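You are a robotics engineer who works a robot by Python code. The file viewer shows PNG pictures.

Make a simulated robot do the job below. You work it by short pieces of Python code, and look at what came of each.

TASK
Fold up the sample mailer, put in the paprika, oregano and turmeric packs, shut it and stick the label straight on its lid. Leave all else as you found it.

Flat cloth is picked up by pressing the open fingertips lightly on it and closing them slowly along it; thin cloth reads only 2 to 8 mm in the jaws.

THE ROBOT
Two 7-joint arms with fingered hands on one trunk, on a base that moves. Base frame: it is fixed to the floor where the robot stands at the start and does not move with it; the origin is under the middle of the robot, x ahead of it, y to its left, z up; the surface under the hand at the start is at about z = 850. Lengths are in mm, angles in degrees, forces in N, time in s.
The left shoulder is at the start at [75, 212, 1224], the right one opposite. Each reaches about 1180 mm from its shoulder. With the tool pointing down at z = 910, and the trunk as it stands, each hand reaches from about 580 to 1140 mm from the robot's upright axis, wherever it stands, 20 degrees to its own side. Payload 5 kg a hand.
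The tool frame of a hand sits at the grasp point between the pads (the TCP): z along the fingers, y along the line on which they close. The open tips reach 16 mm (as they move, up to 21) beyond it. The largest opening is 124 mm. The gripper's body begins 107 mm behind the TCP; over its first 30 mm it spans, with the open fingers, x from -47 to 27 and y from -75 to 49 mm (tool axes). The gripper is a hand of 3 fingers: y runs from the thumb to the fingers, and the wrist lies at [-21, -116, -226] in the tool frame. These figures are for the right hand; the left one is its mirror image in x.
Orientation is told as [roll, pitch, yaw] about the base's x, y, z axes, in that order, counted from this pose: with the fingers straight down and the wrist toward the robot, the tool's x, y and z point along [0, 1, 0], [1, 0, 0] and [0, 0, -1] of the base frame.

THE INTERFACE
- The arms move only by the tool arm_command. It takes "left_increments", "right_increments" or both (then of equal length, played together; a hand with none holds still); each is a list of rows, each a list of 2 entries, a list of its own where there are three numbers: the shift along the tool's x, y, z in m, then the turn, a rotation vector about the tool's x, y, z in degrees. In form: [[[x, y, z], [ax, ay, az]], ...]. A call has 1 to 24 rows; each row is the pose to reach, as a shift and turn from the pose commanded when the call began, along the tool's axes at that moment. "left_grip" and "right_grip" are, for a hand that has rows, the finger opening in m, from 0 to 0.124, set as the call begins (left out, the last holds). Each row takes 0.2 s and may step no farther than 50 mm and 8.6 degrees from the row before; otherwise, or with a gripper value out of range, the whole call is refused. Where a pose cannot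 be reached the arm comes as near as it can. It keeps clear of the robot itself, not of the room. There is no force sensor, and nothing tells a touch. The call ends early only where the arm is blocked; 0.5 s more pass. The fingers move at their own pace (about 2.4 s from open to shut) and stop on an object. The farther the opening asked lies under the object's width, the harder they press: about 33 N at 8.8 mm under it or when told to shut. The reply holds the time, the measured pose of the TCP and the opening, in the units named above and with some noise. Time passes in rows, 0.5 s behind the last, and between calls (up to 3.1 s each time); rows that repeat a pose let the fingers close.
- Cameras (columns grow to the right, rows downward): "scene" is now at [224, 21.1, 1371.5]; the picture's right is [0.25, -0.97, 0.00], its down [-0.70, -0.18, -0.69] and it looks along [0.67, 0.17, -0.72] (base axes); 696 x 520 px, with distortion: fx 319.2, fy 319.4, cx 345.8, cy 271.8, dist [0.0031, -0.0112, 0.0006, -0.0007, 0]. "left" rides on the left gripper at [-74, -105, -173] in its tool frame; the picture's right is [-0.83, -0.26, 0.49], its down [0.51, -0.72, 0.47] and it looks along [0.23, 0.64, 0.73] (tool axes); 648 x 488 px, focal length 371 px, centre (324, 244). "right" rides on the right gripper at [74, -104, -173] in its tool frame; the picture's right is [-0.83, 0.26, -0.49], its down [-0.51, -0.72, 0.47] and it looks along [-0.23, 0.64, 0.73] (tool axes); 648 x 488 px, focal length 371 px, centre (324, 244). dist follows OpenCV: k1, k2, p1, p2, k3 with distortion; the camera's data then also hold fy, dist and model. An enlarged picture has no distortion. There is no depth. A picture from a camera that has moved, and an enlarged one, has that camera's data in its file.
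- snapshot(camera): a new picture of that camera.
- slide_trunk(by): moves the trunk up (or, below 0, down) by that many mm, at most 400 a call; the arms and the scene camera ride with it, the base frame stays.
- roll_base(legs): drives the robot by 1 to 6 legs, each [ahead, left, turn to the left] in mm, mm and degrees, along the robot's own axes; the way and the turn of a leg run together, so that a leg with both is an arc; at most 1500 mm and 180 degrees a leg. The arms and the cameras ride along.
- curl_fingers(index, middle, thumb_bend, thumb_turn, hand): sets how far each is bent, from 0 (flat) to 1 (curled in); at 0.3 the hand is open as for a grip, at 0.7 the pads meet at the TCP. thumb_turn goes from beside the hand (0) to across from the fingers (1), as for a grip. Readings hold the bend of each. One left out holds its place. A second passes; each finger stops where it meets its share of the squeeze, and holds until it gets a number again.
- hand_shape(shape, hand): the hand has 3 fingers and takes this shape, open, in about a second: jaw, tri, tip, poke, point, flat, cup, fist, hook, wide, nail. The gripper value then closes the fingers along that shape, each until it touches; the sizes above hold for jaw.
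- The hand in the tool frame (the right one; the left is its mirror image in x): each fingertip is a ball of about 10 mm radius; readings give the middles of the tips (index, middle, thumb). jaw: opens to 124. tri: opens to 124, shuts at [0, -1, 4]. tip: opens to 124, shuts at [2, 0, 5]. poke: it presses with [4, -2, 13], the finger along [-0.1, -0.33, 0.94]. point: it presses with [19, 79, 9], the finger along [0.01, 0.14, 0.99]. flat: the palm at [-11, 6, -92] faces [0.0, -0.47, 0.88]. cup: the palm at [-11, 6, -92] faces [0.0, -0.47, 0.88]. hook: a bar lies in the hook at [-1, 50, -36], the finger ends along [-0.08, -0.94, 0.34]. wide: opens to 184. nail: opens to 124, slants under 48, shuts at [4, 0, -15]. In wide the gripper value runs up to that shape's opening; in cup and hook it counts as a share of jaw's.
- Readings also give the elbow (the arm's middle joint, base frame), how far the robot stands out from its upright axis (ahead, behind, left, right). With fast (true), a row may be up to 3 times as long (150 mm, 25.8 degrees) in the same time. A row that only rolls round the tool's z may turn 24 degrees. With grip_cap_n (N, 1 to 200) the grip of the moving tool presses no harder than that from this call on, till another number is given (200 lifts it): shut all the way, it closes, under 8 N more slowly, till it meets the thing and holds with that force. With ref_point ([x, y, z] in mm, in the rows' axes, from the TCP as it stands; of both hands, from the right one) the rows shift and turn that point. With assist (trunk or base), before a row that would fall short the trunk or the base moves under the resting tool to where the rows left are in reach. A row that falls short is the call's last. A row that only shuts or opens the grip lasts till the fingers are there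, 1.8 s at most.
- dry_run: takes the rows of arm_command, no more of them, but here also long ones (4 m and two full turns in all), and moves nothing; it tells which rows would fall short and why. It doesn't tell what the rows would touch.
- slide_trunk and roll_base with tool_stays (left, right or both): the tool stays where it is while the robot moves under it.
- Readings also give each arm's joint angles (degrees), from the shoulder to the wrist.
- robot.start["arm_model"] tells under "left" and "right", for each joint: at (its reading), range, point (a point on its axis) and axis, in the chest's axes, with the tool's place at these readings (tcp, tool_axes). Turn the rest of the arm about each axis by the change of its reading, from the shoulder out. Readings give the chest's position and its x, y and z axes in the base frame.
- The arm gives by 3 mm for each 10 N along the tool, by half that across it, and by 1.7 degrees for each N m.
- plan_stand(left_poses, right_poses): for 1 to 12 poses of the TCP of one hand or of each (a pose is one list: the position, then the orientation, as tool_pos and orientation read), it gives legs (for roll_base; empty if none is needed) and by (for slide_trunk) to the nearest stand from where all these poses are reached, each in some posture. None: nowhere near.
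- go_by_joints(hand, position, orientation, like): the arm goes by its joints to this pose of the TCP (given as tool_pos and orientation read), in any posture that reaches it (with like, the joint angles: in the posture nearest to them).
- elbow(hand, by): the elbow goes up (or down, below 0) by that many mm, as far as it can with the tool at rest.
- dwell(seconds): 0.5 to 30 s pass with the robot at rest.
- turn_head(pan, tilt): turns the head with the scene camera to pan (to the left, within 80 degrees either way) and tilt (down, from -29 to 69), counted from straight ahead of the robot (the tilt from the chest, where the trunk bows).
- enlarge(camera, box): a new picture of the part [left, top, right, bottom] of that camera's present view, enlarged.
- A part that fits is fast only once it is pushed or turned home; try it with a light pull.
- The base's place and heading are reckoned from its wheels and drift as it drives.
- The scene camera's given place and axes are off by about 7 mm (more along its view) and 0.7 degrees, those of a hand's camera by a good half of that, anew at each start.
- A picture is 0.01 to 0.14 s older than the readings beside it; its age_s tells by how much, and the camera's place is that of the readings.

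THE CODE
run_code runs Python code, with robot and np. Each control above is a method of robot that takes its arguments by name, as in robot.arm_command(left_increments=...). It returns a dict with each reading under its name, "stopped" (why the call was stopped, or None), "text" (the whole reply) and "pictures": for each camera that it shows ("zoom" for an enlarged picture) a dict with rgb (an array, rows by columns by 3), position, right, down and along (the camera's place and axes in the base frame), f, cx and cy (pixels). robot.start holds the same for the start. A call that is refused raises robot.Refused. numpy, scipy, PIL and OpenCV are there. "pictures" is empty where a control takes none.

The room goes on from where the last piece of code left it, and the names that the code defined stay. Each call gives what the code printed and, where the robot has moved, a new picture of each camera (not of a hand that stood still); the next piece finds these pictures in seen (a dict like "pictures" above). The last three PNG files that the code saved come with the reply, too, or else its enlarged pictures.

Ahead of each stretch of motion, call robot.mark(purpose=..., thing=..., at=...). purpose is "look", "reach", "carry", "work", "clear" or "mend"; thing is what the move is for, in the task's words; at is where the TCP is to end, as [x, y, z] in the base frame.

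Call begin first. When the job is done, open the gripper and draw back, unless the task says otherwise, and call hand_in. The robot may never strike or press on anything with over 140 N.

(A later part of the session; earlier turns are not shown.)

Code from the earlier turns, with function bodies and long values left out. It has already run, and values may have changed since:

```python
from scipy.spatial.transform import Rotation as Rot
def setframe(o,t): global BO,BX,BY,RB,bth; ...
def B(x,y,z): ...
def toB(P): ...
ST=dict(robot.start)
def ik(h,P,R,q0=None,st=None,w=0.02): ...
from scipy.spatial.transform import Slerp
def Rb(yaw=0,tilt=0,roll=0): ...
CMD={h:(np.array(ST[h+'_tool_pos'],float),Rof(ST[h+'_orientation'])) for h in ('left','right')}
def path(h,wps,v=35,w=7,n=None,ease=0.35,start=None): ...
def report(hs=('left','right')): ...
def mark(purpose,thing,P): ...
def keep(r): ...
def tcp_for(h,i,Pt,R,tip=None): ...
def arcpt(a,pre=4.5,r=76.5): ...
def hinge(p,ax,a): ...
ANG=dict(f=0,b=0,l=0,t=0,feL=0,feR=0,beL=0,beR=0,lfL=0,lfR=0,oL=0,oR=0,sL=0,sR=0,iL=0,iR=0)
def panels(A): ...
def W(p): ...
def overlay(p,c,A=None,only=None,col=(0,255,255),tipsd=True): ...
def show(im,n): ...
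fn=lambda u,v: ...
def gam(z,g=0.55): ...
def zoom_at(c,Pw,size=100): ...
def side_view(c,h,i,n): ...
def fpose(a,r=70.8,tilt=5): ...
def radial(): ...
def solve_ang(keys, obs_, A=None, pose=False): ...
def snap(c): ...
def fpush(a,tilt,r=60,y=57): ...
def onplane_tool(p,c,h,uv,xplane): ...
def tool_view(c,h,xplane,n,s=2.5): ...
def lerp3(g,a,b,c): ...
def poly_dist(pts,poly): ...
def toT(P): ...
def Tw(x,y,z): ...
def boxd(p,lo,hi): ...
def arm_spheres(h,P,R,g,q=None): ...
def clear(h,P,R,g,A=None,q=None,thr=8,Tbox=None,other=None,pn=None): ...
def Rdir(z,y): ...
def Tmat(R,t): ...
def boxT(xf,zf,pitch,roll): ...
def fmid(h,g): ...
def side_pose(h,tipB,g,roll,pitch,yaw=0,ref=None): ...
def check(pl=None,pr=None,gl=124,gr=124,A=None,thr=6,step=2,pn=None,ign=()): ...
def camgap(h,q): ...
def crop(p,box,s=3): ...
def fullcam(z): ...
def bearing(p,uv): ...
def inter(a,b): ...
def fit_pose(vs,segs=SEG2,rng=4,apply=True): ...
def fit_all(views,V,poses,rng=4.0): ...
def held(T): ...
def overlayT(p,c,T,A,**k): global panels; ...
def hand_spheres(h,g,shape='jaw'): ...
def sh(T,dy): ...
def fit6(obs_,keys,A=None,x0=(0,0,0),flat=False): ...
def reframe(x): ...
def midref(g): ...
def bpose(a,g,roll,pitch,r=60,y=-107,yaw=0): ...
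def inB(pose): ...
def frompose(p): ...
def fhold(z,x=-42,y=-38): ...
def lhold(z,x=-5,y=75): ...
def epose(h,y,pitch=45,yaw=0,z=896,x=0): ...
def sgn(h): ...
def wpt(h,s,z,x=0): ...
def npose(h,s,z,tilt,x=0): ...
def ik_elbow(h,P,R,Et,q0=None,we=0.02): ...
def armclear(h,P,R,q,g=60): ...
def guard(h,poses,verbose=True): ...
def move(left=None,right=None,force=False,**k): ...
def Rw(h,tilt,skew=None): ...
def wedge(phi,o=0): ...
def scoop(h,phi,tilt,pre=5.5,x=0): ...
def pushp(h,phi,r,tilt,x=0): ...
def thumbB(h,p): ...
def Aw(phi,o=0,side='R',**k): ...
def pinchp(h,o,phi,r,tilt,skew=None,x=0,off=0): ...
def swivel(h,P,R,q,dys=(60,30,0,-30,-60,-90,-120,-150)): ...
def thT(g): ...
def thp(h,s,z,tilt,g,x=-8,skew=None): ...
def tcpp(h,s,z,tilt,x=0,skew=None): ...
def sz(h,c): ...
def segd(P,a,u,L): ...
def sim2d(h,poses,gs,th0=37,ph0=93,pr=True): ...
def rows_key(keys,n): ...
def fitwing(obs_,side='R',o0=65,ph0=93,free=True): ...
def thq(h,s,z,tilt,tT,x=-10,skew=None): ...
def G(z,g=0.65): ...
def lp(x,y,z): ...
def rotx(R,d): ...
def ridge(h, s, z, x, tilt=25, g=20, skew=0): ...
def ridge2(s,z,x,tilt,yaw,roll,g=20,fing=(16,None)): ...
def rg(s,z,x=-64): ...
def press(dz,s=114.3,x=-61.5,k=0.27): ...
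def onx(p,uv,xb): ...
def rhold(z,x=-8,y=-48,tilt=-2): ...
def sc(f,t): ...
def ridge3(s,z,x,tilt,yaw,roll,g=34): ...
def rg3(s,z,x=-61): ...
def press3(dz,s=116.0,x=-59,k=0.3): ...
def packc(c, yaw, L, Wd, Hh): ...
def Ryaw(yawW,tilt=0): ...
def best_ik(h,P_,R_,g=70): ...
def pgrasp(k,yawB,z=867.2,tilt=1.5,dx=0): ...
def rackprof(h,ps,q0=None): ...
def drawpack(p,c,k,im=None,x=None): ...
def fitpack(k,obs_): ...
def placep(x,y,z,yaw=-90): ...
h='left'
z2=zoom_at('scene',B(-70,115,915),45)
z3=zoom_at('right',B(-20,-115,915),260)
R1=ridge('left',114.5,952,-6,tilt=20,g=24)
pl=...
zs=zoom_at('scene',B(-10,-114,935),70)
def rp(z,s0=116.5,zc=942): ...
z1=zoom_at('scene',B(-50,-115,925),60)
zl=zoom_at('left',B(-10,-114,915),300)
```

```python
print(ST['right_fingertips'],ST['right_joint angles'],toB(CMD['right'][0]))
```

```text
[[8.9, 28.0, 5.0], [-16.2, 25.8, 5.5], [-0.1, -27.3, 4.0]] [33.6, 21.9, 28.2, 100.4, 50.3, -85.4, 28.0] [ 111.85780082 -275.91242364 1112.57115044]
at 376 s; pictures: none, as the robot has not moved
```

```python
def lstack(x,y,z,g=8,yaw=-90,tilt=0):
    R=Rb(yaw,tilt); return (B(x,y,z)-R@np.array([0,0,4.]),R)
for yaw in (-90,-100,-110):
  for x in (0,5,10):
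    P,R=lstack(x,10,912,yaw=yaw); q,e,er=ik('left',P,R,ST['left_joint angles'])
    print(yaw,x,{k:v for k,v in clear('left',P,R,8,A=ANG,q=q,thr=30).items() if k.split('/')[1] in('l','t','lfL','lfR','b')},q.round(0))
n,c,r=hand_spheres('left',8)
for nm in dict.fromkeys(n): print(nm,c[n==nm].round(0).tolist(),r[n==nm].round(0).tolist())
```

```text
-90 0 {'wrist/l': 14.0, 'wrist/t': 6.0, 'wrist/lfL': 19.0} [ 82.  17. -91.  78. 102. -54. -49.]
-90 5 {'palm/l': 26.0, 'wrist/l': 9.0, 'palm/t': 27.0, 'wrist/t': 1.0, 'wrist/lfL': 15.0} [ 82.  17. -90.  77. 102. -54. -50.]
-90 10 {'palm/l': 21.0, 'wrist/l': 5.0, 'palm/t': 23.0, 'wrist/t': -3.0, 'wrist/lfL': 11.0} [ 82.  16. -90.  76. 103. -54. -51.]
-100 0 {'palm/l': 23.0, 'wrist/l': 1.0, 'palm/t': 24.0, 'wrist/t': -13.0, 'wrist/lfL': 9.0} [ 82.  15. -89.  73. 106. -60. -62.]
-100 5 {'palm/l': 18.0, 'wrist/l': -3.0, 'palm/t': 19.0, 'wrist/t': -18.0, 'wrist/lfL': 5.0} [ 82.  14. -89.  72. 107. -61. -62.]
-100 10 {'palm/l': 13.0, 'wrist/l': -8.0, 'palm/t': 15.0, 'wrist/t': -23.0, 'wrist/lfL': 2.0} [ 82.  14. -89.  71. 107. -61. -63.]
-110 0 {'palm/l': 16.0, 'wrist/l': -10.0, 'palm/t': 17.0, 'forearm/t': 23.0, 'wrist/t': -33.0, 'wrist/lfL': 3.0} [ 82.  12. -88.  69. 109. -67. -73.]
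-110 5 {'palm/l': 11.0, 'wrist/l': -14.0, 'palm/t': 12.0, 'forearm/t': 20.0, 'wrist/t': -37.0, 'wrist/lfL': 1.0} [ 82.  12. -88.  68. 109. -68. -73.]
-110 10 {'palm/l': 6.0, 'wrist/l': -17.0, 'palm/t': 8.0, 'forearm/t': 16.0, 'wrist/t': -42.0, 'wrist/lfL': -1.0} [ 82.  11. -88.  67. 110. -68. -74.]
index [[-8.0, 33.0, -87.0], [-8.0, 34.0, -80.0], [-8.0, 34.0, -74.0], [-8.0, 35.0, -67.0], [-8.0, 35.0, -60.0], [-8.0, 36.0, -54.0], [-8.0, 36.0, -47.0], [-8.0, 37.0, -40.0], [-8.0, 37.0, -33.0], [-8.0, 37.0, -33.0], [-8.0, 34.0, -27.0], [-8.0, 31.0, -21.0], [-8.0, 28.0, -15.0], [-8.0, 25.0, -9.0]] [12.0, 12.0, 12.0, 12.0, 12.0, 12.0, 12.0, 12.0, 12.0, 11.0, 11.0, 11.0, 11.0, 11.0]
index_tip [[-8.0, 25.0, -9.0], [-8.0, 21.0, -5.0], [-8.0, 18.0, 0.0], [-8.0, 14.0, 5.0]] [10.0, 10.0, 10.0, 10.0]
middle [[19.0, 38.0, -90.0], [19.0, 40.0, -84.0], [19.0, 41.0, -78.0], [19.0, 43.0, -72.0], [19.0, 44.0, -66.0], [19.0, 46.0, -60.0], [19.0, 47.0, -54.0], [19.0, 49.0, -48.0], [19.0, 50.0, -42.0], [19.0, 52.0, -36.0], [19.0, 52.0, -36.0], [18.0, 48.0, -31.0], [18.0, 44.0, -26.0], [17.0, 40.0, -21.0], [17.0, 36.0, -16.0], [16.0, 32.0, -10.0]] [12.0, 12.0, 12.0, 12.0, 12.0, 12.0, 12.0, 12.0, 12.0, 12.0, 11.0, 11.0, 11.0, 11.0, 11.0, 11.0]
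middle_tip [[16.0, 32.0, -10.0], [16.0, 26.0, -5.0], [16.0, 20.0, -0.0], [16.0, 14.0, 5.0]] [10.0, 10.0, 10.0, 10.0]
thumb_base [[-0.0, -35.0, -118.0], [-0.0, -36.0, -112.0], [-0.0, -37.0, -106.0], [-0.0, -38.0, -100.0], [-0.0, -39.0, -94.0], [-0.0, -40.0, -88.0], [-0.0, -41.0, -82.0], [-0.0, -41.0, -75.0], [-0.0, -42.0, -69.0], [-0.0, -43.0, -63.0]] [21.0, 20.0, 20.0, 19.0, 19.0, 18.0, 18.0, 17.0, 17.0, 16.0]
thumb [[-0.0, -43.0, -63.0], [-0.0, -41.0, -57.0], [-0.0, -38.0, -51.0], [-0.0, -36.0, -45.0], [-0.0, -33.0, -39.0], [-0.0, -30.0, -32.0], [-0.0, -28.0, -26.0]] [12.0, 12.0, 12.0, 12.0, 12.0, 12.0, 12.0]
thumb_tip [[-0.0, -28.0, -26.0], [-0.0, -25.0, -20.0], [-0.0, -23.0, -14.0], [-0.0, -20.0, -8.0], [-0.0, -18.0, -2.0], [-0.0, -15.0, 4.0]] [12.0, 11.0, 11.0, 11.0, 11.0, 10.0]
palm [[-6.0, -50.0, -152.0], [-6.0, -45.0, -148.0], [-6.0, -40.0, -145.0], [-6.0, -35.0, -141.0], [-6.0, -30.0, -137.0], [-6.0, -25.0, -134.0], [-6.0, -20.0, -130.0], [-6.0, -15.0, -126.0], [-6.0, -9.0, -123.0], [-6.0, -4.0, -119.0], [-6.0, 1.0, -115.0], [-6.0, 6.0, -112.0], [-6.0, 11.0, -108.0], [-6.0, 16.0, -104.0], [-6.0, 21.0, -101.0], [-6.0, 26.0, -97.0], [10.0, -50.0, -152.0], [10.0, -45.0, -148.0], [10.0, -40.0, -145.0], [10.0, -35.0, -141.0], [10.0, -30.0, -137.0], [10.0, -25.0, -134.0], [10.0, -20.0, -130.0], [10.0, -15.0, -126.0], [10.0, -9.0, -123.0], [10.0, -4.0, -119.0], [10.0, 1.0, -115.0], [10.0, 6.0, -112.0], [10.0, 11.0, -108.0], [10.0, 16.0, -104.0], [10.0, 21.0, -101.0], [10.0, 26.0, -97.0], [26.0, -50.0, -152.0], [26.0, -45.0, -148.0], [26.0, -40.0, -145.0], [26.0, -35.0, -141.0], [26.0, -30.0, -137.0], [26.0, -25.0, -134.0], [26.0, -20.0, -130.0], [26.0, -15.0, -126.0], [26.0, -9.0, -123.0], [26.0, -4.0, -119.0], [26.0, 1.0, -115.0], [26.0, 6.0, -112.0], [26.0, 11.0, -108.0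], [26.0, 16.0, -104.0], [26.0, 21.0, -101.0], [26.0, 26.0, -97.0]] [19.0, 19.0, 19.0, 19.0, 19.0, 19.0, 19.0, 19.0, 19.0, 19.0, 19.0, 19.0, 19.0, 19.0, 19.0, 19.0, 19.0, 19.0, 19.0, 19.0, 19.0, 19.0, 19.0, 19.0, 19.0, 19.0, 19.0, 19.0, 19.0, 19.0, 19.0, 19.0, 19.0, 19.0, 19.0, 19.0, 19.0, 19.0, 19.0, 19.0, 19.0, 19.0, 19.0, 19.0, 19.0, 19.0, 19.0, 19.0]
wrist [[21.0, -66.0, -172.0], [21.0, -72.0, -176.0], [21.0, -77.0, -180.0], [21.0, -83.0, -184.0], [21.0, -83.0, -184.0], [21.0, -87.0, -189.0], [21.0, -91.0, -194.0], [21.0, -95.0, -200.0], [21.0, -100.0, -205.0], [21.0, -104.0, -210.0], [21.0, -108.0, -216.0], [21.0, -112.0, -221.0], [21.0, -116.0, -226.0]] [40.0, 40.0, 40.0, 40.0, 45.0, 46.0, 47.0, 48.0, 48.0, 49.0, 50.0, 51.0, 52.0]
cam [[-74.0, -104.0, -178.0], [-74.0, -104.0, -178.0], [-74.0, -104.0, -180.0], [-68.0, -101.0, -180.0], [-62.0, -99.0, -180.0], [-57.0, -96.0, -180.0], [-51.0, -93.0, -180.0], [-45.0, -91.0, -180.0], [-39.0, -88.0, -180.0], [-33.0, -86.0, -180.0], [-27.0, -83.0, -180.0], [-22.0, -80.0, -180.0], [-16.0, -78.0, -180.0], [-10.0, -75.0, -180.0]] [22.0, 22.0, 10.0, 10.0, 10.0, 10.0, 10.0, 10.0, 10.0, 10.0, 10.0, 10.0, 10.0, 10.0]
at 376 s; pictures: none, as the robot has not moved
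```

```python
def fpose(h,phi,g=44,w=48,z=995,pitch=32,yaw=0,gap=0,hx=79.3):
    m=1 if h=='left' else -1; f=np.radians(phi)
    u=np.array([-np.sin(f),m*np.cos(f)]); nn=np.array([np.cos(f),m*np.sin(f)])
    T=np.array([hx,m*110.5])+w*u+(11.5+gap)*nn
    _,R=epose(h,0,pitch,yaw,900,0)
    return (B(T[0],T[1],z)-R@np.array([0,-(g/2+10),4.]),R)
HS=lstack(8,10,912)
for yaw in (0,10):
 for pitch in (32,):
  for phi,g in ((-10,44),(0,44),(30,44),(60,44),(90,44),(110,40),(125,35),(140,31)):
    A=dict(ANG); A['lfR']=max(phi,0); P,R=fpose('right',phi,g,pitch=pitch,yaw=yaw)
    q,e,er=ik('right',P,R,ST['right_joint angles']); ql,_,_=ik('left',*HS,ST['left_joint angles'])
    print(yaw,pitch,phi,clear('right',P,R,g,A=A,q=q,thr=9,other=arm_spheres('left',*HS,8,ql)),q.round(0),rackprof('right',[(P,R)],q))
```

```text
0 32 -10 {'thumb/lfR': -0.0, 'thumb_tip/lfR': 1.0} [ 34.  13.  24.  87.  58. -80.  12.] [(150, -79)]
0 32 0 {'thumb/lfR': -5.0, 'thumb_tip/lfR': -6.0} [ 33.  13.  25.  88.  59. -80.  12.] [(147, -79)]
0 32 30 {'thumb/lfR': 7.0, 'thumb_tip/lfR': 2.0} [ 30.  13.  26.  93.  59. -81.  13.] [(147, -80)]
0 32 60 {'thumb_tip/lfR': 1.0} [ 27.  12.  25.  97.  59. -81.  15.] [(147, -80)]
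0 32 90 {'index_tip/l': 8.0, 'index_tip/lfR': 7.0, 'thumb_tip/lfR': 1.0} [ 26.  10.  24. 100.  58. -80.  17.] [(156, -80)]
0 32 110 {'index_tip/l': 2.0, 'middle_tip/l': 2.0, 'index_tip/lfR': 4.0, 'thumb_tip/lfR': 1.0, 'middle_tip/lfR': 1.0, 'index/lfR': 8.0} [ 25.   9.  23. 101.  57. -79.  18.] [(165, -79)]
0 32 125 {'index_tip/l': -0.0, 'middle_tip/l': -0.0, 'index/l': 8.0, 'middle_tip/lfR': 2.0, 'thumb_tip/lfR': 1.0, 'index/lfR': 8.0} [ 25.   9.  22. 101.  56. -79.  18.] [(172, -78)]
0 32 140 {'index_tip/l': 2.0, 'middle_tip/l': 2.0, 'thumb_tip/lfR': 1.0} [ 26.   8.  21. 101.  55. -78.  19.] [(179, -78)]
10 32 -10 {'thumb/lfR': -5.0, 'thumb_tip/lfR': -4.0} [ 30.  11.  25.  94.  52. -73.  19.] [(162, -73)]
10 32 0 {'thumb/lfR': -9.0, 'thumb_tip/lfR': -9.0} [ 29.  11.  26.  95.  52. -74.  20.] [(158, -73)]
10 32 30 {'thumb/lfR': 3.0, 'thumb_tip/lfR': 2.0} [ 26.  10.  26.  99.  53. -75.  21.] [(153, -74)]
10 32 60 {'thumb_tip/lfR': 1.0} [ 24.   9.  26. 103.  52. -75.  22.] [(158, -75)]
10 32 90 {'thumb_tip/lfR': 1.0} [ 22.   7.  25. 106.  50. -75.  23.] [(171, -74)]
10 32 110 {'index_tip/l': 2.0, 'middle_tip/l': 5.0, 'index_tip/lfR': 0.0, 'middle_tip/lfR': 5.0, 'thumb_tip/lfR': 1.0} [ 22.   6.  24. 107.  49. -74.  24.] [(181, -74)]
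10 32 125 {'index_tip/l': -0.0, 'middle_tip/l': -2.0, 'index/l': 5.0, 'index_tip/lfR': 3.0, 'thumb_tip/lfR': 1.0, 'middle_tip/lfR': -4.0, 'index/lfR': 4.0} [ 22.   6.  22. 107.  48. -74.  25.] [(189, -73)]
10 32 140 {'index_tip/l': 2.0, 'middle_tip/l': 0.0, 'index/l': 8.0, 'middle_tip/lfR': 4.0, 'thumb_tip/lfR': 1.0, 'index/lfR': 8.0} [ 22.   5.  21. 107.  47. -73.  26.] [(196, -72)]
at 376 s; pictures: none, as the robot has not moved
```

```python
hl='left'; hr='right'
HS0=lstack(6,9,926); HS1=lstack(8,9,912); HS=lstack(8,9,904.5)
LU=rp(950)
pl=path(hl,[LU,(0.5*(LU[0]+lstack(3,9,945)[0])+[0,0,6],Slerp([0,1],Rot.from_matrix([LU[1],HS0[1]]))(0.5).as_matrix()),lstack(3,5,942),HS0],v=16,w=4)+path(hl,[HS1,HS],v=5,start=HS0,ease=0)
F0=fpose(hr,-13)
pr=path(hr,[(F0[0]+RB@np.array([6,-50,45]),F0[1]),F0],v=16,w=4,n=len(pl))
check(pl=pl,pr=pr,gl=[24,8,8],gr=[34,44,44],A=ANG,step=1); print(len(pl))
```

```text
n 16 {'L:index_tip/feR': (6.0, 0), 'L:index_tip/oR': (-1.0, 0), 'L:middle_tip/oR': (-1.0, 0), 'L:index_tip/sR': (-4.0, 0), 'L:middle_tip/sR': (-4.0, 0), 'L:index_tip/iR': (-5.0, 0), 'L:middle_tip/iR': (-5.0, 0), 'L:wrist/t': (-2.0, 13), 'L:wrist/l': (4.0, 15), 'R:thumb/lfR': (2.0, 15), 'R:thumb_tip/lfR': (3.0, 15)}
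   left [82.0, 16.0, -91.0, 76.0, 103.0, -53.0, -51.0] elbow [-272.  438. 1220.]
   right [34.0, 14.0, 24.0, 87.0, 59.0, -79.0, 12.0] elbow [-385. -243.  956.]
16
at 376 s; pictures: none, as the robot has not moved
```

```python
mark('reach','mailer lid flap (right)',F0[0])
move(left=pl,right=pr,lg=8,rg=44,quiet=True); report()
zs=zoom_at('scene',B(30,-40,980),200); show(overlay(gam(zs,0.8),'scene',ANG,only=['l','t','lfR','lfL','sR','f']),'a')
z1=zoom_at('scene',B(-50,-115,925),60); show(G(z1,0.7),'b')
```

```text
left guard {} q_end [82.0, 16.0, -91.0, 76.0, 103.0, -53.0, -51.0]
right guard {} q_end [34.0, 14.0, 24.0, 87.0, 59.0, -79.0, 12.0]
left tcpB [  8.1   9.7 917.8] err [0.1 0.7 9.3] 0.7 grip 8.0 jaw tipsT [[-8.1, 11.0, 3.9], [16.2, 12.1, 4.7], [0.2, -12.7, 3.4]]
   tipsB [[0.1, -1.3, 913.8], [24.4, -2.2, 913.0], [8.2, 22.5, 914.5]] q [83.8, 16.3, -91.9, 76.5, 103.1, -53.3, -49.6] elbowB [-269.  440. 1225.]
right tcpB [ 131.1 -156.5  998.6] err [-2.2  1.5  1.5] 0.5 grip 42.4 jaw tipsT [[9.0, 32.6, 5.4], [-16.0, 31.8, 5.2], [0.2, -32.9, 4.0]]
   tipsB [[163.7, -147.2, 1003.3], [162.8, -160.5, 982.1], [98.2, -153.0, 996.8]] q [33.3, 14.2, 23.4, 87.1, 59.4, -78.7, 12.9] elbowB [-387. -247.  953.]
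at 381 s; pictures: scene, right, left, a.png, b.png
```

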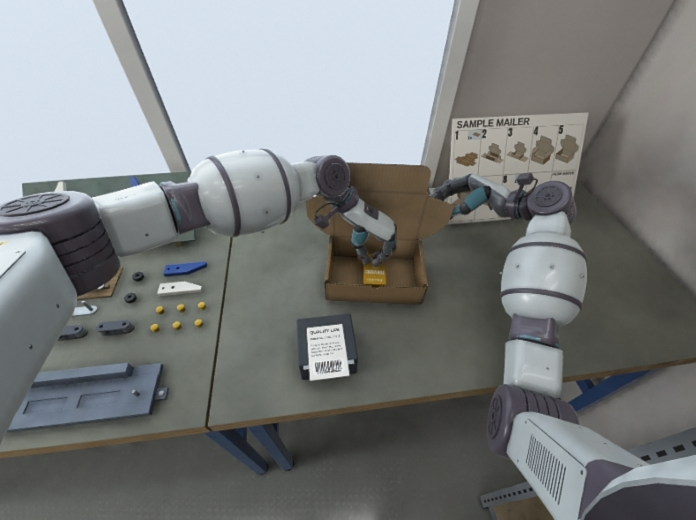

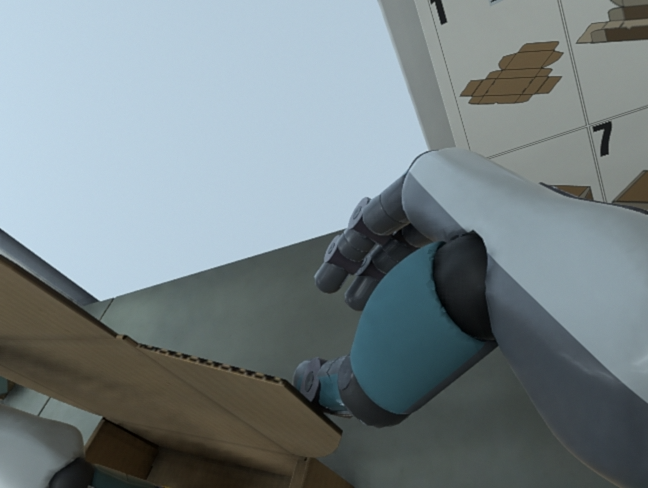

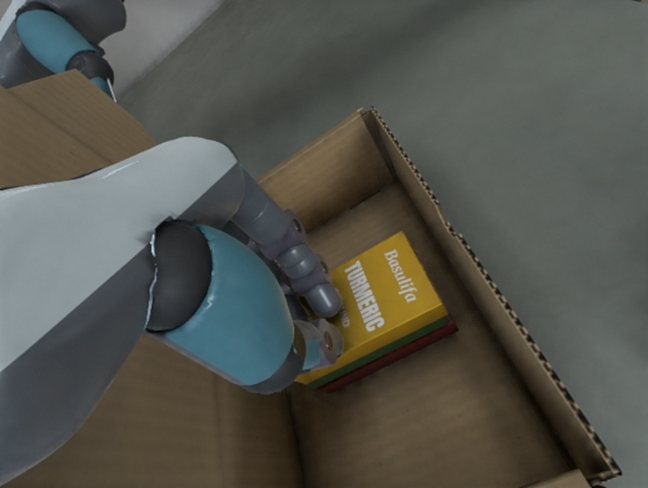

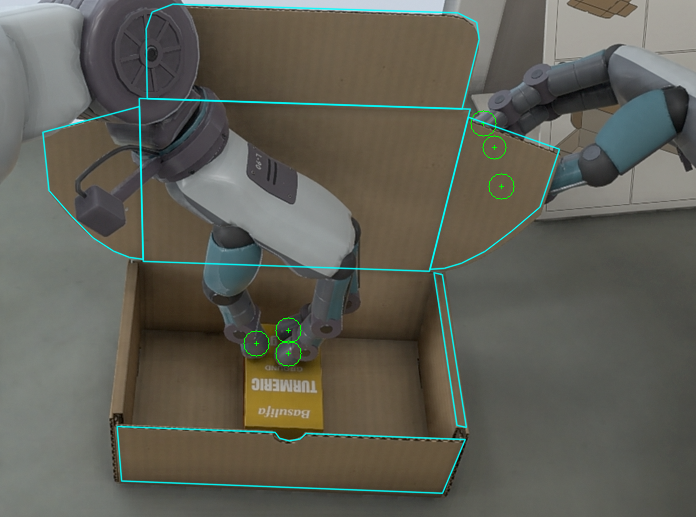

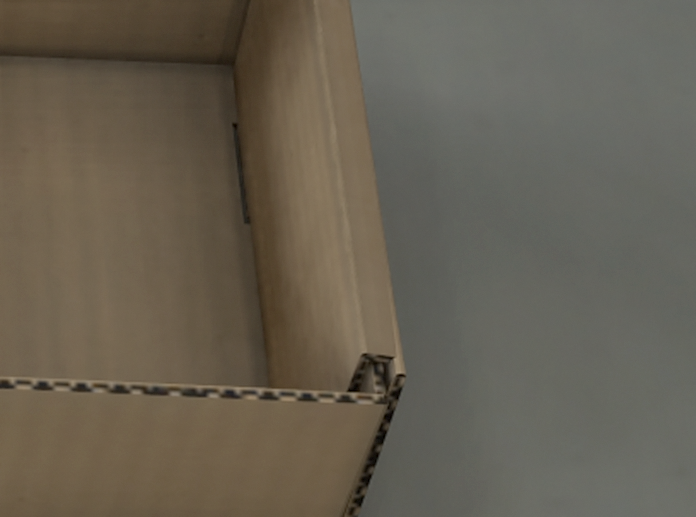

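```python
def corr(ps,d): return [(P+RB@np.array(d,float),R) for P,R in ps]
mark('work','mailer lid flap (right)',fpose(hr,140,31)[0])
pr=corr([fpose(hr,p) for p in (-8,0,10,21,33,46,59,71,80)],(1.5,-1,0))
move(right=pr,quiet=True); report()
A=dict(ANG); A['lfR']=80
zs=zoom_at('scene',B(30,-40,980),200); show(overlay(gam(zs,0.8),'scene',A,only=['l','t','lfR','lfL','sR','f']),'a')
```

```text
right guard {} q_end [26.0, 11.0, 24.0, 99.0, 59.0, -80.0, 16.0]
left tcpB [  8.4   9.2 917.9] err [0.4 0.2 9.4] 0.6 grip 9.0 jaw tipsT [[-8.1, 11.0, 3.9], [15.7, 13.2, 4.8], [-0.7, -12.5, 2.7]]
   tipsB [[0.4, -1.8, 913.9], [24.2, -3.9, 913.0], [7.7, 21.7, 915.3]] q [83.7, 16.3, -91.9, 76.5, 103.1, -53.2, -49.6] elbowB [-268.  439. 1228.]
right tcpB [  66.9 -136.4  999.3] err [-0.6 -1.8  2.2] 0.5 grip 46.1 jaw tipsT [[9.0, 32.6, 5.4], [-16.0, 31.8, 5.2], [-1.7, -35.3, 3.5]]
   tipsB [[99.5, -126.8, 1004.0], [98.7, -140.1, 982.9], [31.6, -134.5, 996.1]] q [25.3, 13.5, 22.5, 98.5, 60.8, -78.4, 17.5] elbowB [-444. -253.  928.]
at 383 s; pictures: scene, right, a.png
```

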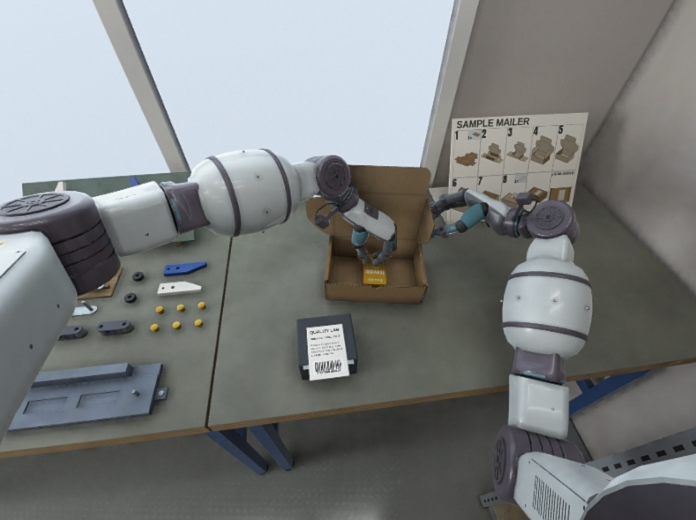

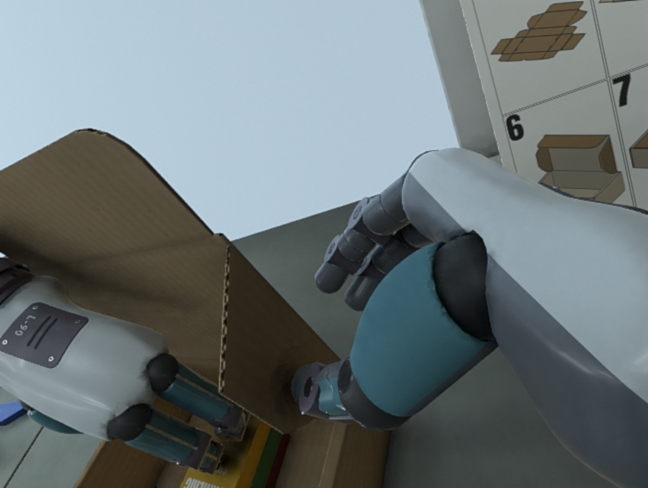

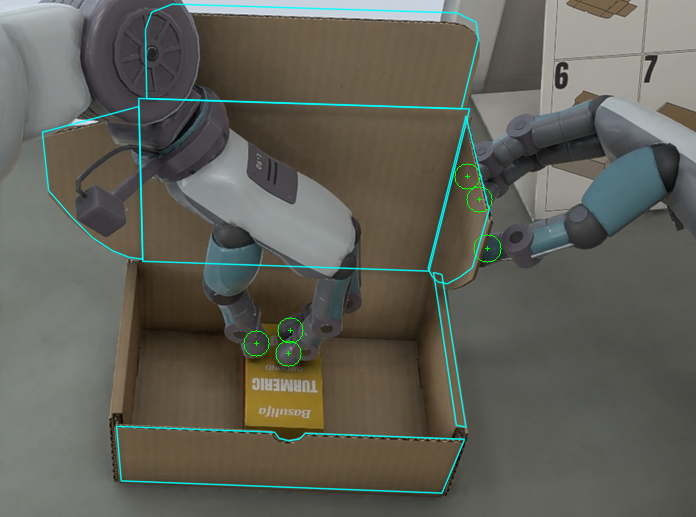

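```python
move(right=corr([fpose(hr,p) for p in (90,101,112,121)],(1,0,0)),quiet=True)
move(right=corr([fpose(hr,p,g) for p,g in ((128,37),(135,33),(141,31),(144,31))],(1,0,0)),rg=31,quiet=True); report()
A=dict(ANG); A['lfR']=140
zs=zoom_at('scene',B(30,-40,980),200); show(overlay(gam(zs,0.8),'scene',A,only=['l','t','lfR','lfL','sR','f']),'a')
```

```text
right guard {} q_end [25.0, 11.0, 20.0, 101.0, 58.0, -77.0, 19.0]
right guard {} q_end [25.0, 12.0, 18.0, 101.0, 57.0, -75.0, 21.0]
left tcpB [  8.2   8.6 917.2] err [ 0.2 -0.4  8.7] 0.5 grip 8.3 jaw tipsT [[-7.7, 9.9, 3.9], [15.8, 11.8, 4.4], [-0.7, -9.7, 2.7]]
   tipsB [[0.5, -1.3, 913.2], [24.0, -3.1, 912.7], [7.4, 18.3, 914.6]] q [83.6, 16.4, -91.8, 76.4, 103.2, -53.1, -49.8] elbowB [-267.  441. 1228.]
right tcpB [  66.2  -84.1 1000.1] err [-2.1 -2.3  3. ] 0.5 grip 34.5 jaw tipsT [[8.8, 24.5, 4.8], [-16.1, 26.8, 3.7], [0.4, -25.8, 3.4]]
   tipsB [[90.7, -75.3, 1005.0], [93.0, -89.3, 984.4], [40.4, -81.1, 998.7]] q [24.8, 12.0, 17.8, 100.8, 58.1, -75.2, 21.1] elbowB [-450. -236.  923.]
at 386 s; pictures: scene, right, a.png
```

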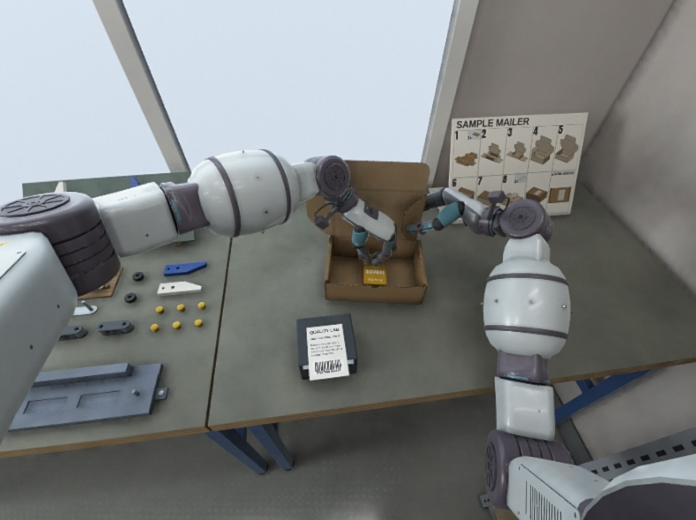

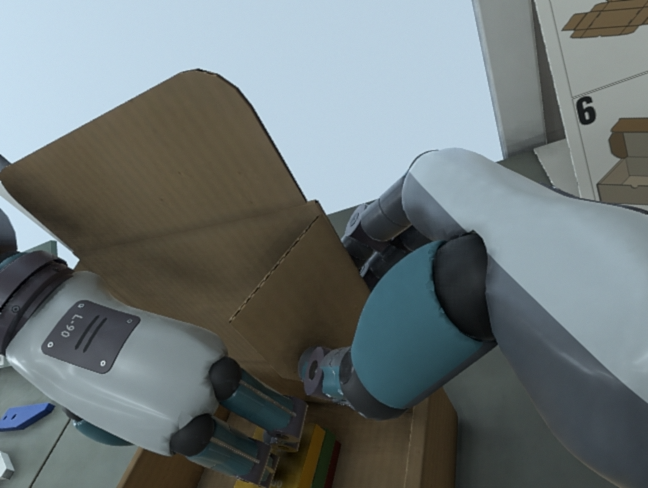

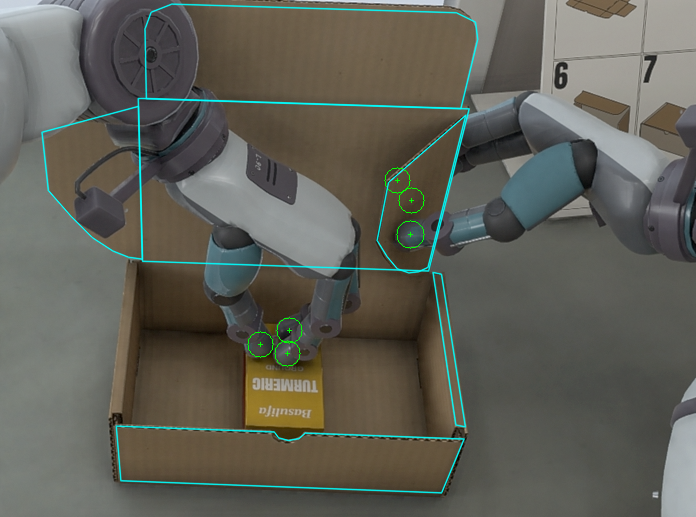

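```python
ANG.update(sR=86,iR=94,lfR=93)
def rstack(x,y,z,yaw=10,tilt=-15,g=8):
    R=Rb(yaw,tilt); return (B(x,y,z)-R@np.array([-4,g/2+10,4.8]),R)   # finger pads' middle at x,y,z
for yaw in (0,15,30,45,60,75):
  for tilt in (0,-8,-15):
    P,R=rstack(20,-3,912,yaw,tilt); q,e,er=ik('right',P,R,ST['right_joint angles'])
    print(yaw,tilt,{k:v for k,v in clear('right',P,R,8,A=ANG,q=q,thr=22).items() if k.split('/')[1] in('l','t','lfL','lfR','b')},q.round(0).tolist(),round(e,1),rackprof('right',[(P,R)],q))
print([ (j['range']) for j in robot.start['arm_model']['right']['joints']] if 'joints' in robot.start['arm_model']['right'] else robot.start['arm_model']['right'])
```

```text
0 0 {'middle/b': 18.0, 'middle/l': 7.0, 'index/l': 21.0} [27.0, 14.0, -16.0, 113.0, 1.0, -91.0, 28.0] 0.0 [(163, -91)]
0 -8 {'middle/b': 11.0, 'index/b': 22.0, 'palm/l': 11.0, 'middle/l': 1.0, 'index/l': 13.0} [32.0, 15.0, -18.0, 109.0, 8.0, -98.0, 30.0] 0.0 [(156, -98)]
0 -15 {'middle/b': 4.0, 'index/b': 16.0, 'palm/l': -1.0, 'middle/l': -3.0, 'index/l': 3.0} [35.0, 16.0, -19.0, 105.0, 13.0, -104.0, 31.0] 0.0 [(158, -103)]
15 0 {'middle/b': 16.0, 'palm/l': 20.0, 'middle/l': 4.0} [27.0, 18.0, -15.0, 112.0, 13.0, -87.0, 16.0] 0.0 [(131, -86)]
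15 -8 {'middle/b': 10.0, 'palm/l': 6.0, 'middle/l': -1.0, 'index/l': 17.0} [32.0, 19.0, -17.0, 108.0, 18.0, -94.0, 18.0] 0.0 [(129, -94)]
15 -15 {'middle_tip/b': 22.0, 'middle/b': 3.0, 'index/b': 20.0, 'palm/l': -5.0, 'middle/l': -5.0, 'index/l': 7.0} [36.0, 19.0, -19.0, 104.0, 21.0, -100.0, 19.0] 0.0 [(137, -100)]
30 0 {'middle/b': 16.0, 'palm/l': 16.0, 'middle/l': 4.0} [28.0, 22.0, -15.0, 111.0, 26.0, -83.0, 4.0] 0.0 [(101, -83)]
30 -8 {'middle/b': 10.0, 'palm/l': 4.0, 'middle/l': -0.0} [33.0, 22.0, -18.0, 107.0, 28.0, -91.0, 5.0] 0.0 [(107, -91)]
30 -15 {'middle_tip/b': 21.0, 'middle/b': 3.0, 'middle_tip/l': 22.0, 'palm/l': -7.0, 'middle/l': -4.0, 'index/l': 14.0} [37.0, 22.0, -20.0, 103.0, 29.0, -97.0, 6.0] 0.0 [(122, -97)]
45 0 {'middle/b': 18.0, 'palm/l': 13.0, 'middle/l': 7.0} [29.0, 24.0, -14.0, 107.0, 39.0, -82.0, -11.0] 0.0 [(81, -81)]
45 -8 {'middle/b': 12.0, 'palm/l': 3.0, 'middle/l': 3.0} [34.0, 24.0, -18.0, 104.0, 38.0, -89.0, -9.0] 0.0 [(94, -89)]
45 -15 {'middle/b': 6.0, 'palm/l': -5.0, 'middle/l': 0.0} [38.0, 23.0, -21.0, 101.0, 37.0, -96.0, -7.0] 0.0 [(113, -95)]
60 0 {'middle/b': 21.0, 'palm/l': 12.0, 'middle/l': 13.0, 'wrist/lfR': 9.0} [32.0, 25.0, -14.0, 103.0, 49.0, -83.0, -26.0] 0.0 [(77, -83)]
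60 -8 {'middle/b': 17.0, 'palm/l': 5.0, 'middle/l': 10.0} [36.0, 25.0, -18.0, 101.0, 46.0, -90.0, -23.0] 0.0 [(92, -90)]
60 -15 {'middle/b': 12.0, 'palm/l': -1.0, 'middle/l': 8.0, 'wrist/t': 17.0} [40.0, 24.0, -22.0, 98.0, 44.0, -96.0, -21.0] 0.0 [(111, -95)]
75 0 {'palm/l': 13.0, 'middle/l': 20.0, 'wrist/l': 21.0, 'wrist/t': 20.0, 'palm/lfR': 19.0, 'wrist/lfR': 2.0} [35.0, 25.0, -14.0, 98.0, 58.0, -88.0, -42.0] 0.0 [(88, -88)]
75 -8 {'palm/l': 9.0, 'middle/l': 19.0, 'wrist/l': 17.0, 'wrist/t': 13.0, 'wrist/lfR': 20.0} [39.0, 25.0, -19.0, 97.0, 53.0, -93.0, -38.0] 0.0 [(100, -92)]
75 -15 {'middle/b': 21.0, 'palm/l': 6.0, 'middle/l': 18.0, 'wrist/l': 14.0, 'palm/t': 20.0, 'wrist/t': 5.0} [42.0, 25.0, -23.0, 95.0, 50.0, -97.0, -35.0] 0.0 [(116, -97)]
{'at': [57.77, 5.32, -15.88, 123.11, 3.29, -114.35, 17.83], 'range': [[-66.0, 170.0], [-23.0, 147.0], [-147.0, 147.0], [2.0, 144.0], [-164.0, 164.0], [-115.0, 115.0], [-172.0, 172.0]], 'point': [[20.0, -128.0, 0.0], [20.0, -211.7, 0.0], [140.9, -225.0, -76.2], [442.1, -246.3, -225.3], [476.2, -204.3, -89.9], [472.5, -120.6, 198.5], [522.4, -120.6, 175.5]], 'axis': [[0.0, -1.0, 0.0], [-0.5333, 0.0, -0.8459], [0.8423, -0.0927, -0.531], [0.0705, -0.9577, 0.2791], [-0.0124, 0.2789, 0.9602], [0.1277, -0.952, 0.2782], [0.9086, -0.0002, -0.4177]], 'slides': [False, False, False, False, False, False, False], 'tcp': [681.4, -99.3, 54.8], 'tool_axes': [[0.0002, 1.0, 0.0], [0.8804, -0.0002, 0.4743], [0.4743, -0.0001, -0.8804]]}
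at 386 s; pictures: none, as the robot has not moved
```

```python
def sl(Ra,Rb_,t): return Slerp([0,1],Rot.from_matrix([Ra,Rb_]))(t).as_matrix()
RH0=rstack(12,-3,926,15,-14); RH1=rstack(18,-3,914,15,-14); RH=rstack(18,-3,906,15,-14)
Ra=CMD['right'][1]
back=corr([fpose(hr,p,g) for p,g in ((132,40),(116,44),(100,44),(84,44))],(1,0,0))
pr=back+path(hr,[(B(45,-168,1000),Ra),(B(-25,-165,1000),sl(Ra,RH[1],0.25)),(B(-62,-110,990),sl(Ra,RH[1],0.6)),(B(-45,-40,968),sl(Ra,RH[1],0.92)),rstack(-3,-5,945,15,-14),RH0],v=28,w=7,start=back[-1])
FL0=fpose(hl,-13); La=CMD['left'][1]
pl=[CMD['left']]*2+path(hl,[lstack(3,9,930),(B(-5,30,972),La),(B(-10,150,995),sl(La,FL0[1],0.2)),(B(30,245,1010),sl(La,FL0[1],0.62)),(B(125,240,1015),sl(La,FL0[1],0.95)),(FL0[0]+RB@np.array([5,25,10]),FL0[1]),FL0],v=34,w=7.5)
print(len(pl),len(pr))
check(pl=pl[:4],pr=pr[:4],gl=8,gr=44,A=ANG,step=1)
check(pl=pl,pr=pr,gl=44,gr=[44,44,30,8,8],A=ANG,step=1,thr=10)
print(rackprof('right',pr))
```

```text
24 19
n 4 {'L:wrist/l': (4.0, 0), 'L:wrist/t': (-2.0, 0), 'R:thumb/lfR': (-7.0, 0), 'R:thumb_tip/lfR': (-11.0, 0), 'R:index_tip/lfR': (5.0, 2)}
   left [85.0, 19.0, -91.0, 80.0, 104.0, -54.0, -48.0] elbow [-272.  457. 1245.]
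   right [24.0, 15.0, 21.0, 99.0, 61.0, -76.0, 19.0] elbow [-452. -261.  928.]
n 24 {'L:wrist/l': (4.0, 0), 'L:wrist/t': (-2.0, 0), 'L:wrist/lfL': (9.0, 0), 'R:thumb/lfR': (-7.0, 0), 'R:thumb_tip/lfR': (-11.0, 0), 'R:index_tip/l': (6.0, 2), 'R:middle_tip/l': (8.0, 1), 'R:middle_tip/lfR': (7.0, 1), 'R:index_tip/lfR': (5.0, 2), 'L:middle/lfL': (0.0, 11), 'L:middle_tip/lfL': (10.0, 12), 'R:middle/lfR': (-5.0, 12), 'R:palm/lfR': (-1.0, 13), 'R:palm/l': (4.0, 18), 'R:middle/l': (4.0, 18), 'L:thumb/lfL': (2.0, 23), 'L:thumb_tip/lfL': (3.0, 23)}
   left [81.0, 35.0, -92.0, 77.0, 130.0, -16.0, 11.0] elbow [-352.  569. 1227.]
   right [37.0, 22.0, -21.0, 107.0, 24.0, -100.0, 22.0] elbow [-363. -279.  978.]
[(152, -74), (144, -75), (135, -75), (128, -76), (117, -77), (105, -77), (94, -79), (84, -82), (75, -84), (73, -86), (65, -89), (58, -92), (57, -95), (61, -98), (72, -101), (88, -102), (105, -102), (116, -102), (119, -100)]
at 386 s; pictures: none, as the robot has not moved
```

```python
pr=back+path(hr,[(B(52,-165,1012),Ra),(B(20,-160,1060),sl(Ra,RH[1],0.25)),(B(-15,-110,1080),sl(Ra,RH[1],0.55)),(B(-28,-45,1045),sl(Ra,RH[1],0.85)),rstack(-8,-6,970,15,-14),RH0],v=30,w=7,start=back[-1])
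pl=[CMD['left']]*1+path(hl,[lstack(2,9,930),(B(-10,30,975),La),(B(-15,170,1000),sl(La,FL0[1],0.12)),(B(25,268,1015),sl(La,FL0[1],0.55)),(B(125,250,1015),sl(La,FL0[1],0.95)),(FL0[0]+RB@np.array([5,25,10]),FL0[1]),FL0],v=37,w=7.8,ease=0.25)
print(len(pl),len(pr))
check(pl=pl,pr=pr,gl=44,gr=44,A=ANG,step=1,thr=14)
print(rackprof('right',pr))
```

```text
23 20
n 23 {'L:wrist/l': (4.0, 0), 'L:wrist/t': (-2.0, 0), 'L:wrist/lfL': (9.0, 0), 'R:index_tip/l': (6.0, 2), 'R:middle_tip/l': (8.0, 1), 'R:thumb/lfR': (-7.0, 0), 'R:thumb_tip/lfR': (-11.0, 0), 'R:middle_tip/lfR': (1.0, 11), 'R:index/lfR': (14.0, 1), 'R:index_tip/lfR': (5.0, 2), 'L:middle/lfL': (9.0, 10), 'R:middle/lfR': (7.0, 11), 'R:middle/l': (-5.0, 19), 'R:palm/l': (4.0, 19), 'R:middle/b': (12.0, 19), 'L:thumb/lfL': (2.0, 22), 'L:thumb_tip/lfL': (3.0, 22)}
   left [82.0, 35.0, -93.0, 77.0, 132.0, -16.0, 10.0] elbow [-351.  569. 1231.]
   right [38.0, 25.0, -25.0, 107.0, 27.0, -98.0, 26.0] elbow [-354. -301.  992.]
[(152, -74), (144, -75), (135, -75), (128, -76), (117, -77), (105, -78), (94, -81), (79, -85), (62, -88), (52, -92), (44, -95), (44, -99), (52, -101), (66, -104), (78, -105), (86, -104), (94, -104), (99, -102), (99, -100), (100, -98)]
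at 386 s; pictures: none, as the robot has not moved
```

```python
RH0=rstack(8,-3,926,5,-14); RH1=rstack(17,-3,914,5,-14); RH=rstack(17,-3,906,5,-14)
for ym,tm in ((0,10),(-10,10),(-10,20),(-20,15)):
    Rm=Rb(ym,tm)
    pr=back+path(hr,[(B(42,-168,992),Ra),(B(-30,-165,980),sl(Ra,Rm,0.4)),(B(-72,-115,972),sl(Ra,Rm,0.85)),(B(-55,-45,962),sl(Rm,RH[1],0.35)),rstack(-12,-5,944,3,-10),RH0],v=28,w=7.5,start=back[-1])
    print(ym,tm,len(pr)); check(pl=pl,pr=pr,gl=44,gr=44,A=ANG,step=1,thr=14,ign=('L:','thumb'))
    print(rackprof('right',pr))
```

```text
0 10 21
n 23 {'R:index_tip/l': (6.0, 2), 'R:middle_tip/l': (8.0, 1), 'R:middle_tip/lfR': (7.0, 1), 'R:index/lfR': (14.0, 1), 'R:index_tip/lfR': (5.0, 2), 'R:middle/lfR': (9.0, 14), 'R:middle/l': (0.0, 20), 'R:palm/l': (11.0, 20)}
   left [82.0, 35.0, -93.0, 77.0, 132.0, -16.0, 10.0] elbow [-351.  569. 1231.]
   right [33.0, 11.0, -13.0, 108.0, 9.0, -105.0, 20.0] elbow [-393. -199.  944.]
[(152, -74), (144, -75), (135, -75), (128, -76), (118, -76), (108, -77), (100, -77), (97, -77), (96, -78), (97, -78), (104, -79), (107, -80), (110, -82), (114, -84), (124, -89), (135, -93), (148, -97), (163, -101), (179, -104), (188, -105), (192, -105)]
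-10 10 21
n 23 {'R:index_tip/l': (6.0, 2), 'R:middle_tip/l': (8.0, 1), 'R:middle_tip/lfR': (7.0, 1), 'R:index/lfR': (14.0, 1), 'R:index_tip/lfR': (5.0, 2), 'R:middle/lfR': (8.0, 15), 'R:middle/l': (0.0, 20), 'R:palm/l': (11.0, 20)}
   left [82.0, 35.0, -93.0, 77.0, 132.0, -16.0, 10.0] elbow [-351.  569. 1231.]
   right [33.0, 10.0, -12.0, 108.0, 8.0, -105.0, 20.0] elbow [-394. -197.  944.]
[(152, -74), (144, -75), (135, -75), (128, -76), (118, -76), (107, -77), (100, -77), (99, -77), (101, -78), (104, -79), (114, -80), (119, -82), (125, -85), (132, -88), (140, -92), (150, -96), (161, -99), (172, -102), (184, -104), (191, -105), (195, -105)]
-10 20 22
n 23 {'R:index_tip/l': (6.0, 2), 'R:middle_tip/l': (8.0, 1), 'R:middle_tip/lfR': (7.0, 1), 'R:index/lfR': (14.0, 1), 'R:index_tip/lfR': (5.0, 2), 'R:middle/lfR': (12.0, 15), 'R:palm/l': (11.0, 21), 'R:middle/l': (0.0, 21)}
   left [82.0, 35.0, -93.0, 77.0, 132.0, -16.0, 10.0] elbow [-351.  569. 1231.]
   right [32.0, 4.0, -7.0, 108.0, 2.0, -106.0, 13.0] elbow [-407. -151.  935.]
[(152, -74), (144, -75), (135, -75), (128, -76), (118, -76), (107, -77), (101, -77), (103, -76), (105, -76), (107, -75), (118, -75), (139, -76), (161, -76), (178, -77), (189, -81), (199, -86), (210, -91), (218, -96), (225, -100), (234, -104), (238, -105), (240, -106)]
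-20 15 22
n 23 {'R:index_tip/l': (6.0, 2), 'R:middle_tip/l': (8.0, 1), 'R:middle_tip/lfR': (7.0, 1), 'R:index/lfR': (14.0, 1), 'R:index_tip/lfR': (5.0, 2), 'R:middle/lfR': (11.0, 15), 'R:palm/l': (11.0, 21), 'R:middle/l': (0.0, 21)}
   left [82.0, 35.0, -93.0, 77.0, 132.0, -16.0, 10.0] elbow [-351.  569. 1231.]
   right [32.0, 7.0, -9.0, 108.0, 5.0, -106.0, 16.0] elbow [-401. -172.  938.]
[(152, -74), (144, -75), (135, -75), (128, -76), (118, -76), (107, -77), (101, -77), (104, -77), (108, -77), (113, -78), (126, -79), (145, -81), (157, -83), (170, -86), (179, -90), (188, -94), (198, -98), (202, -100), (206, -103), (212, -105), (216, -105), (219, -105)]
at 386 s; pictures: none, as the robot has not moved
```

```python
O1=(B(46,-166,993),Ra)
mark('clear','mailer lid flap (right)',O1[0])
move(right=back+path(hr,[O1],v=20,start=back[-1]),rg=44,quiet=True); report(['right'])
zs=zoom_at('scene',B(30,-40,980),200); show(overlay(gam(zs,0.8),'scene',ANG,only=['l','t','lfR','lfL','sR','f']),'a')
pr_=snap('right'); show(overlay(pr_,'right',ANG,only=['l','t','lfR']),'b')
```

```text
right guard {} q_end [22.0, 16.0, 24.0, 100.0, 64.0, -78.0, 17.0]
right tcpB [  42.5 -165.7  993.2] err [-3.5  0.3  0.2] 0.4 grip 43.6 jaw tipsT [[8.0, 32.8, 5.4], [-15.2, 30.2, 4.3], [-1.4, -33.2, 2.4]]
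   tipsB [[75.3, -156.8, 997.1], [72.7, -169.9, 978.0], [9.3, -164.6, 990.8]] q [21.5, 16.7, 23.6, 100.0, 65.2, -77.6, 17.3] elbowB [-473. -286.  927.]
at 388 s; pictures: scene, right, a.png, b.png
```

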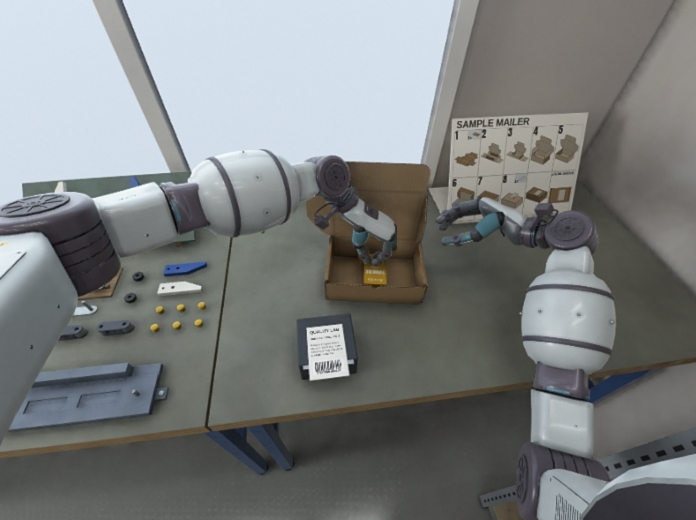

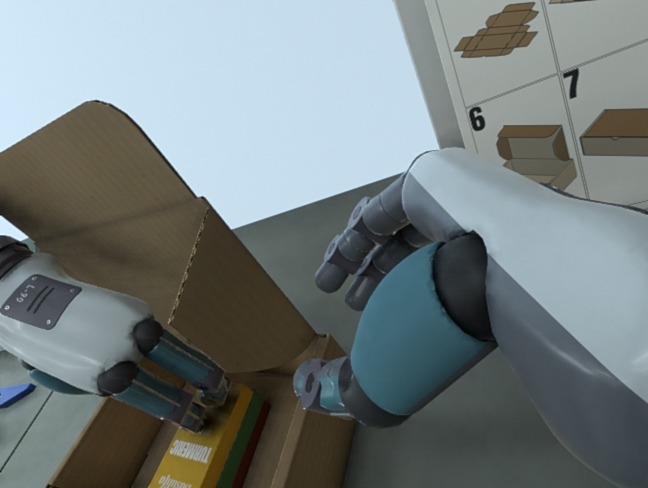

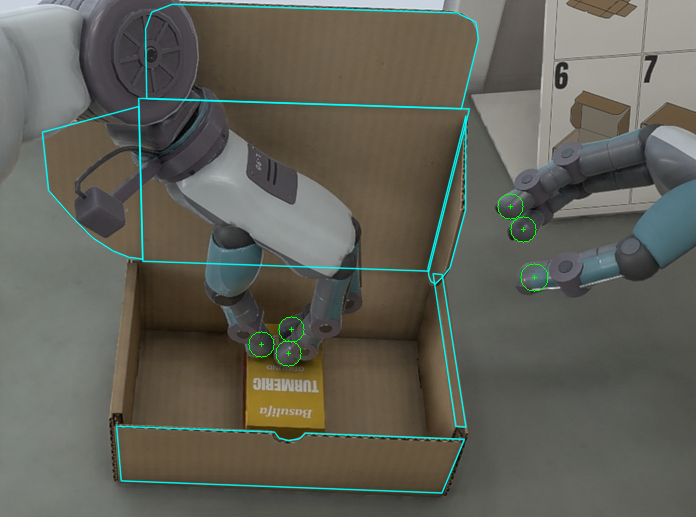

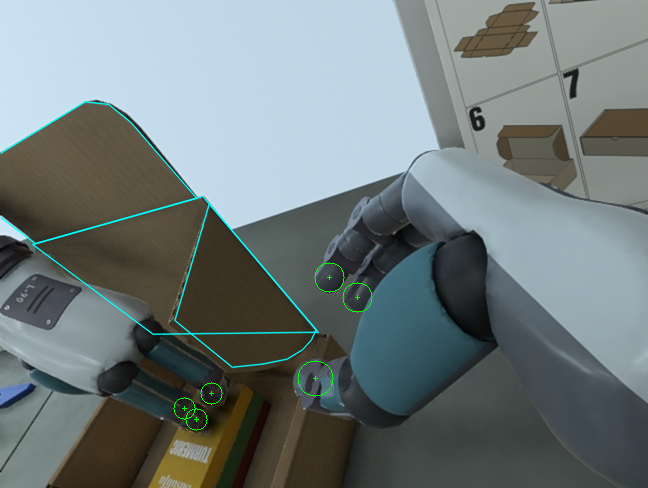

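```python
ANG['lfR']=96
Rm=Rb(-5,13)
pr=path(hr,[(B(-30,-165,980),sl(Ra,Rm,0.4)),(B(-70,-115,972),sl(Ra,Rm,0.85)),(B(-55,-45,962),sl(Rm,RH[1],0.35)),rstack(-10,-5,944,3,-10),RH0],v=24,w=6.5,n=19)+path(hr,[RH1,RH],v=5,start=RH0,ease=0,n=5)
pl=path(hl,[lstack(2,9,930),(B(-10,30,975),La),(B(-15,170,1000),sl(La,FL0[1],0.12)),(B(25,268,1015),sl(La,FL0[1],0.55)),(B(125,250,1015),sl(La,FL0[1],0.95)),(FL0[0]+RB@np.array([5,25,10]),FL0[1]),FL0],v=37,w=7.8,ease=0.25,n=24)
check(pl=pl,pr=pr,gl=44,gr=[44,8,8,8],A=ANG,step=1,thr=14); print(rackprof('right',pr))
print([round(np.linalg.norm(a[0]-b[0])) for a,b in zip(pl,pl[1:])])
```

```text
n 24 {'L:wrist/t': (4.0, 0), 'L:middle/lfL': (9.0, 10), 'R:palm/l': (2.0, 22), 'R:middle/l': (-0.0, 22), 'R:middle/b': (2.0, 23), 'R:index/l': (8.0, 22), 'L:thumb/lfL': (2.0, 23), 'L:thumb_tip/lfL': (3.0, 23)}
   left [82.0, 35.0, -93.0, 77.0, 132.0, -16.0, 10.0] elbow [-350.  569. 1231.]
   right [32.0, 10.0, -12.0, 105.0, 7.0, -103.0, 18.0] elbow [-399. -190.  940.]
[(98, -77), (97, -77), (97, -77), (98, -77), (100, -77), (107, -77), (113, -78), (117, -79), (123, -81), (129, -82), (136, -85), (144, -89), (153, -93), (162, -96), (173, -99), (183, -102), (195, -105), (199, -105), (202, -105), (202, -104), (202, -104), (202, -103), (201, -103), (201, -102)]
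[25, 26, 28, 29, 30, 31, 27, 17, 17, 17, 17, 17, 17, 17, 17, 17, 16, 16, 15, 22, 27, 25, 23]
at 388 s; pictures: none, as the robot has not moved
```

```python
mark('reach','mailer lid flap (left)',FL0[0])
move(left=pl,right=pr,lg=44,rg=8,quiet=True); report()
zs=zoom_at('scene',B(30,30,980),220); show(overlay(gam(zs,0.8),'scene',ANG,only=['l','t','lfR','lfL','sL','f']),'a')
pl_=snap('left'); show(overlay(pl_,'left',ANG,only=['l','t','lfL']),'b')
```

```text
left guard {} q_end [82.0, 35.0, -93.0, 77.0, 132.0, -16.0, 10.0]
right guard {} q_end [32.0, 10.0, -12.0, 105.0, 7.0, -103.0, 18.0]
left tcpB [133.  159.3 999.2] err [-0.3  1.2  2.1] 0.4 grip 42.6 jaw tipsT [[-8.1, 31.9, 4.8], [16.0, 32.3, 5.8], [-0.4, -33.2, 3.3]]
   tipsB [[164.9, 151.0, 1003.7], [165.4, 163.0, 982.7], [99.9, 156.2, 997.6]] q [82.0, 34.8, -93.1, 77.4, 131.6, -15.4, 10.4] elbowB [-348.  569. 1232.]
right tcpB [4.6e+00 1.0e-01 9.2e+02] err [0.3 0.2 6. ] 0.6 grip 7.3 jaw tipsT [[7.9, 10.2, 3.7], [-14.9, 13.1, 4.7], [-0.4, -16.0, 4.1]]
   tipsB [[12.9, 8.8, 914.1], [17.5, -13.6, 912.3], [-11.8, -1.7, 919.8]] q [33.2, 12.9, -14.1, 106.2, 10.9, -102.5, 21.8] elbowB [-389. -212.  948.]
at 394 s; pictures: scene, right, left, a.png, b.png
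```

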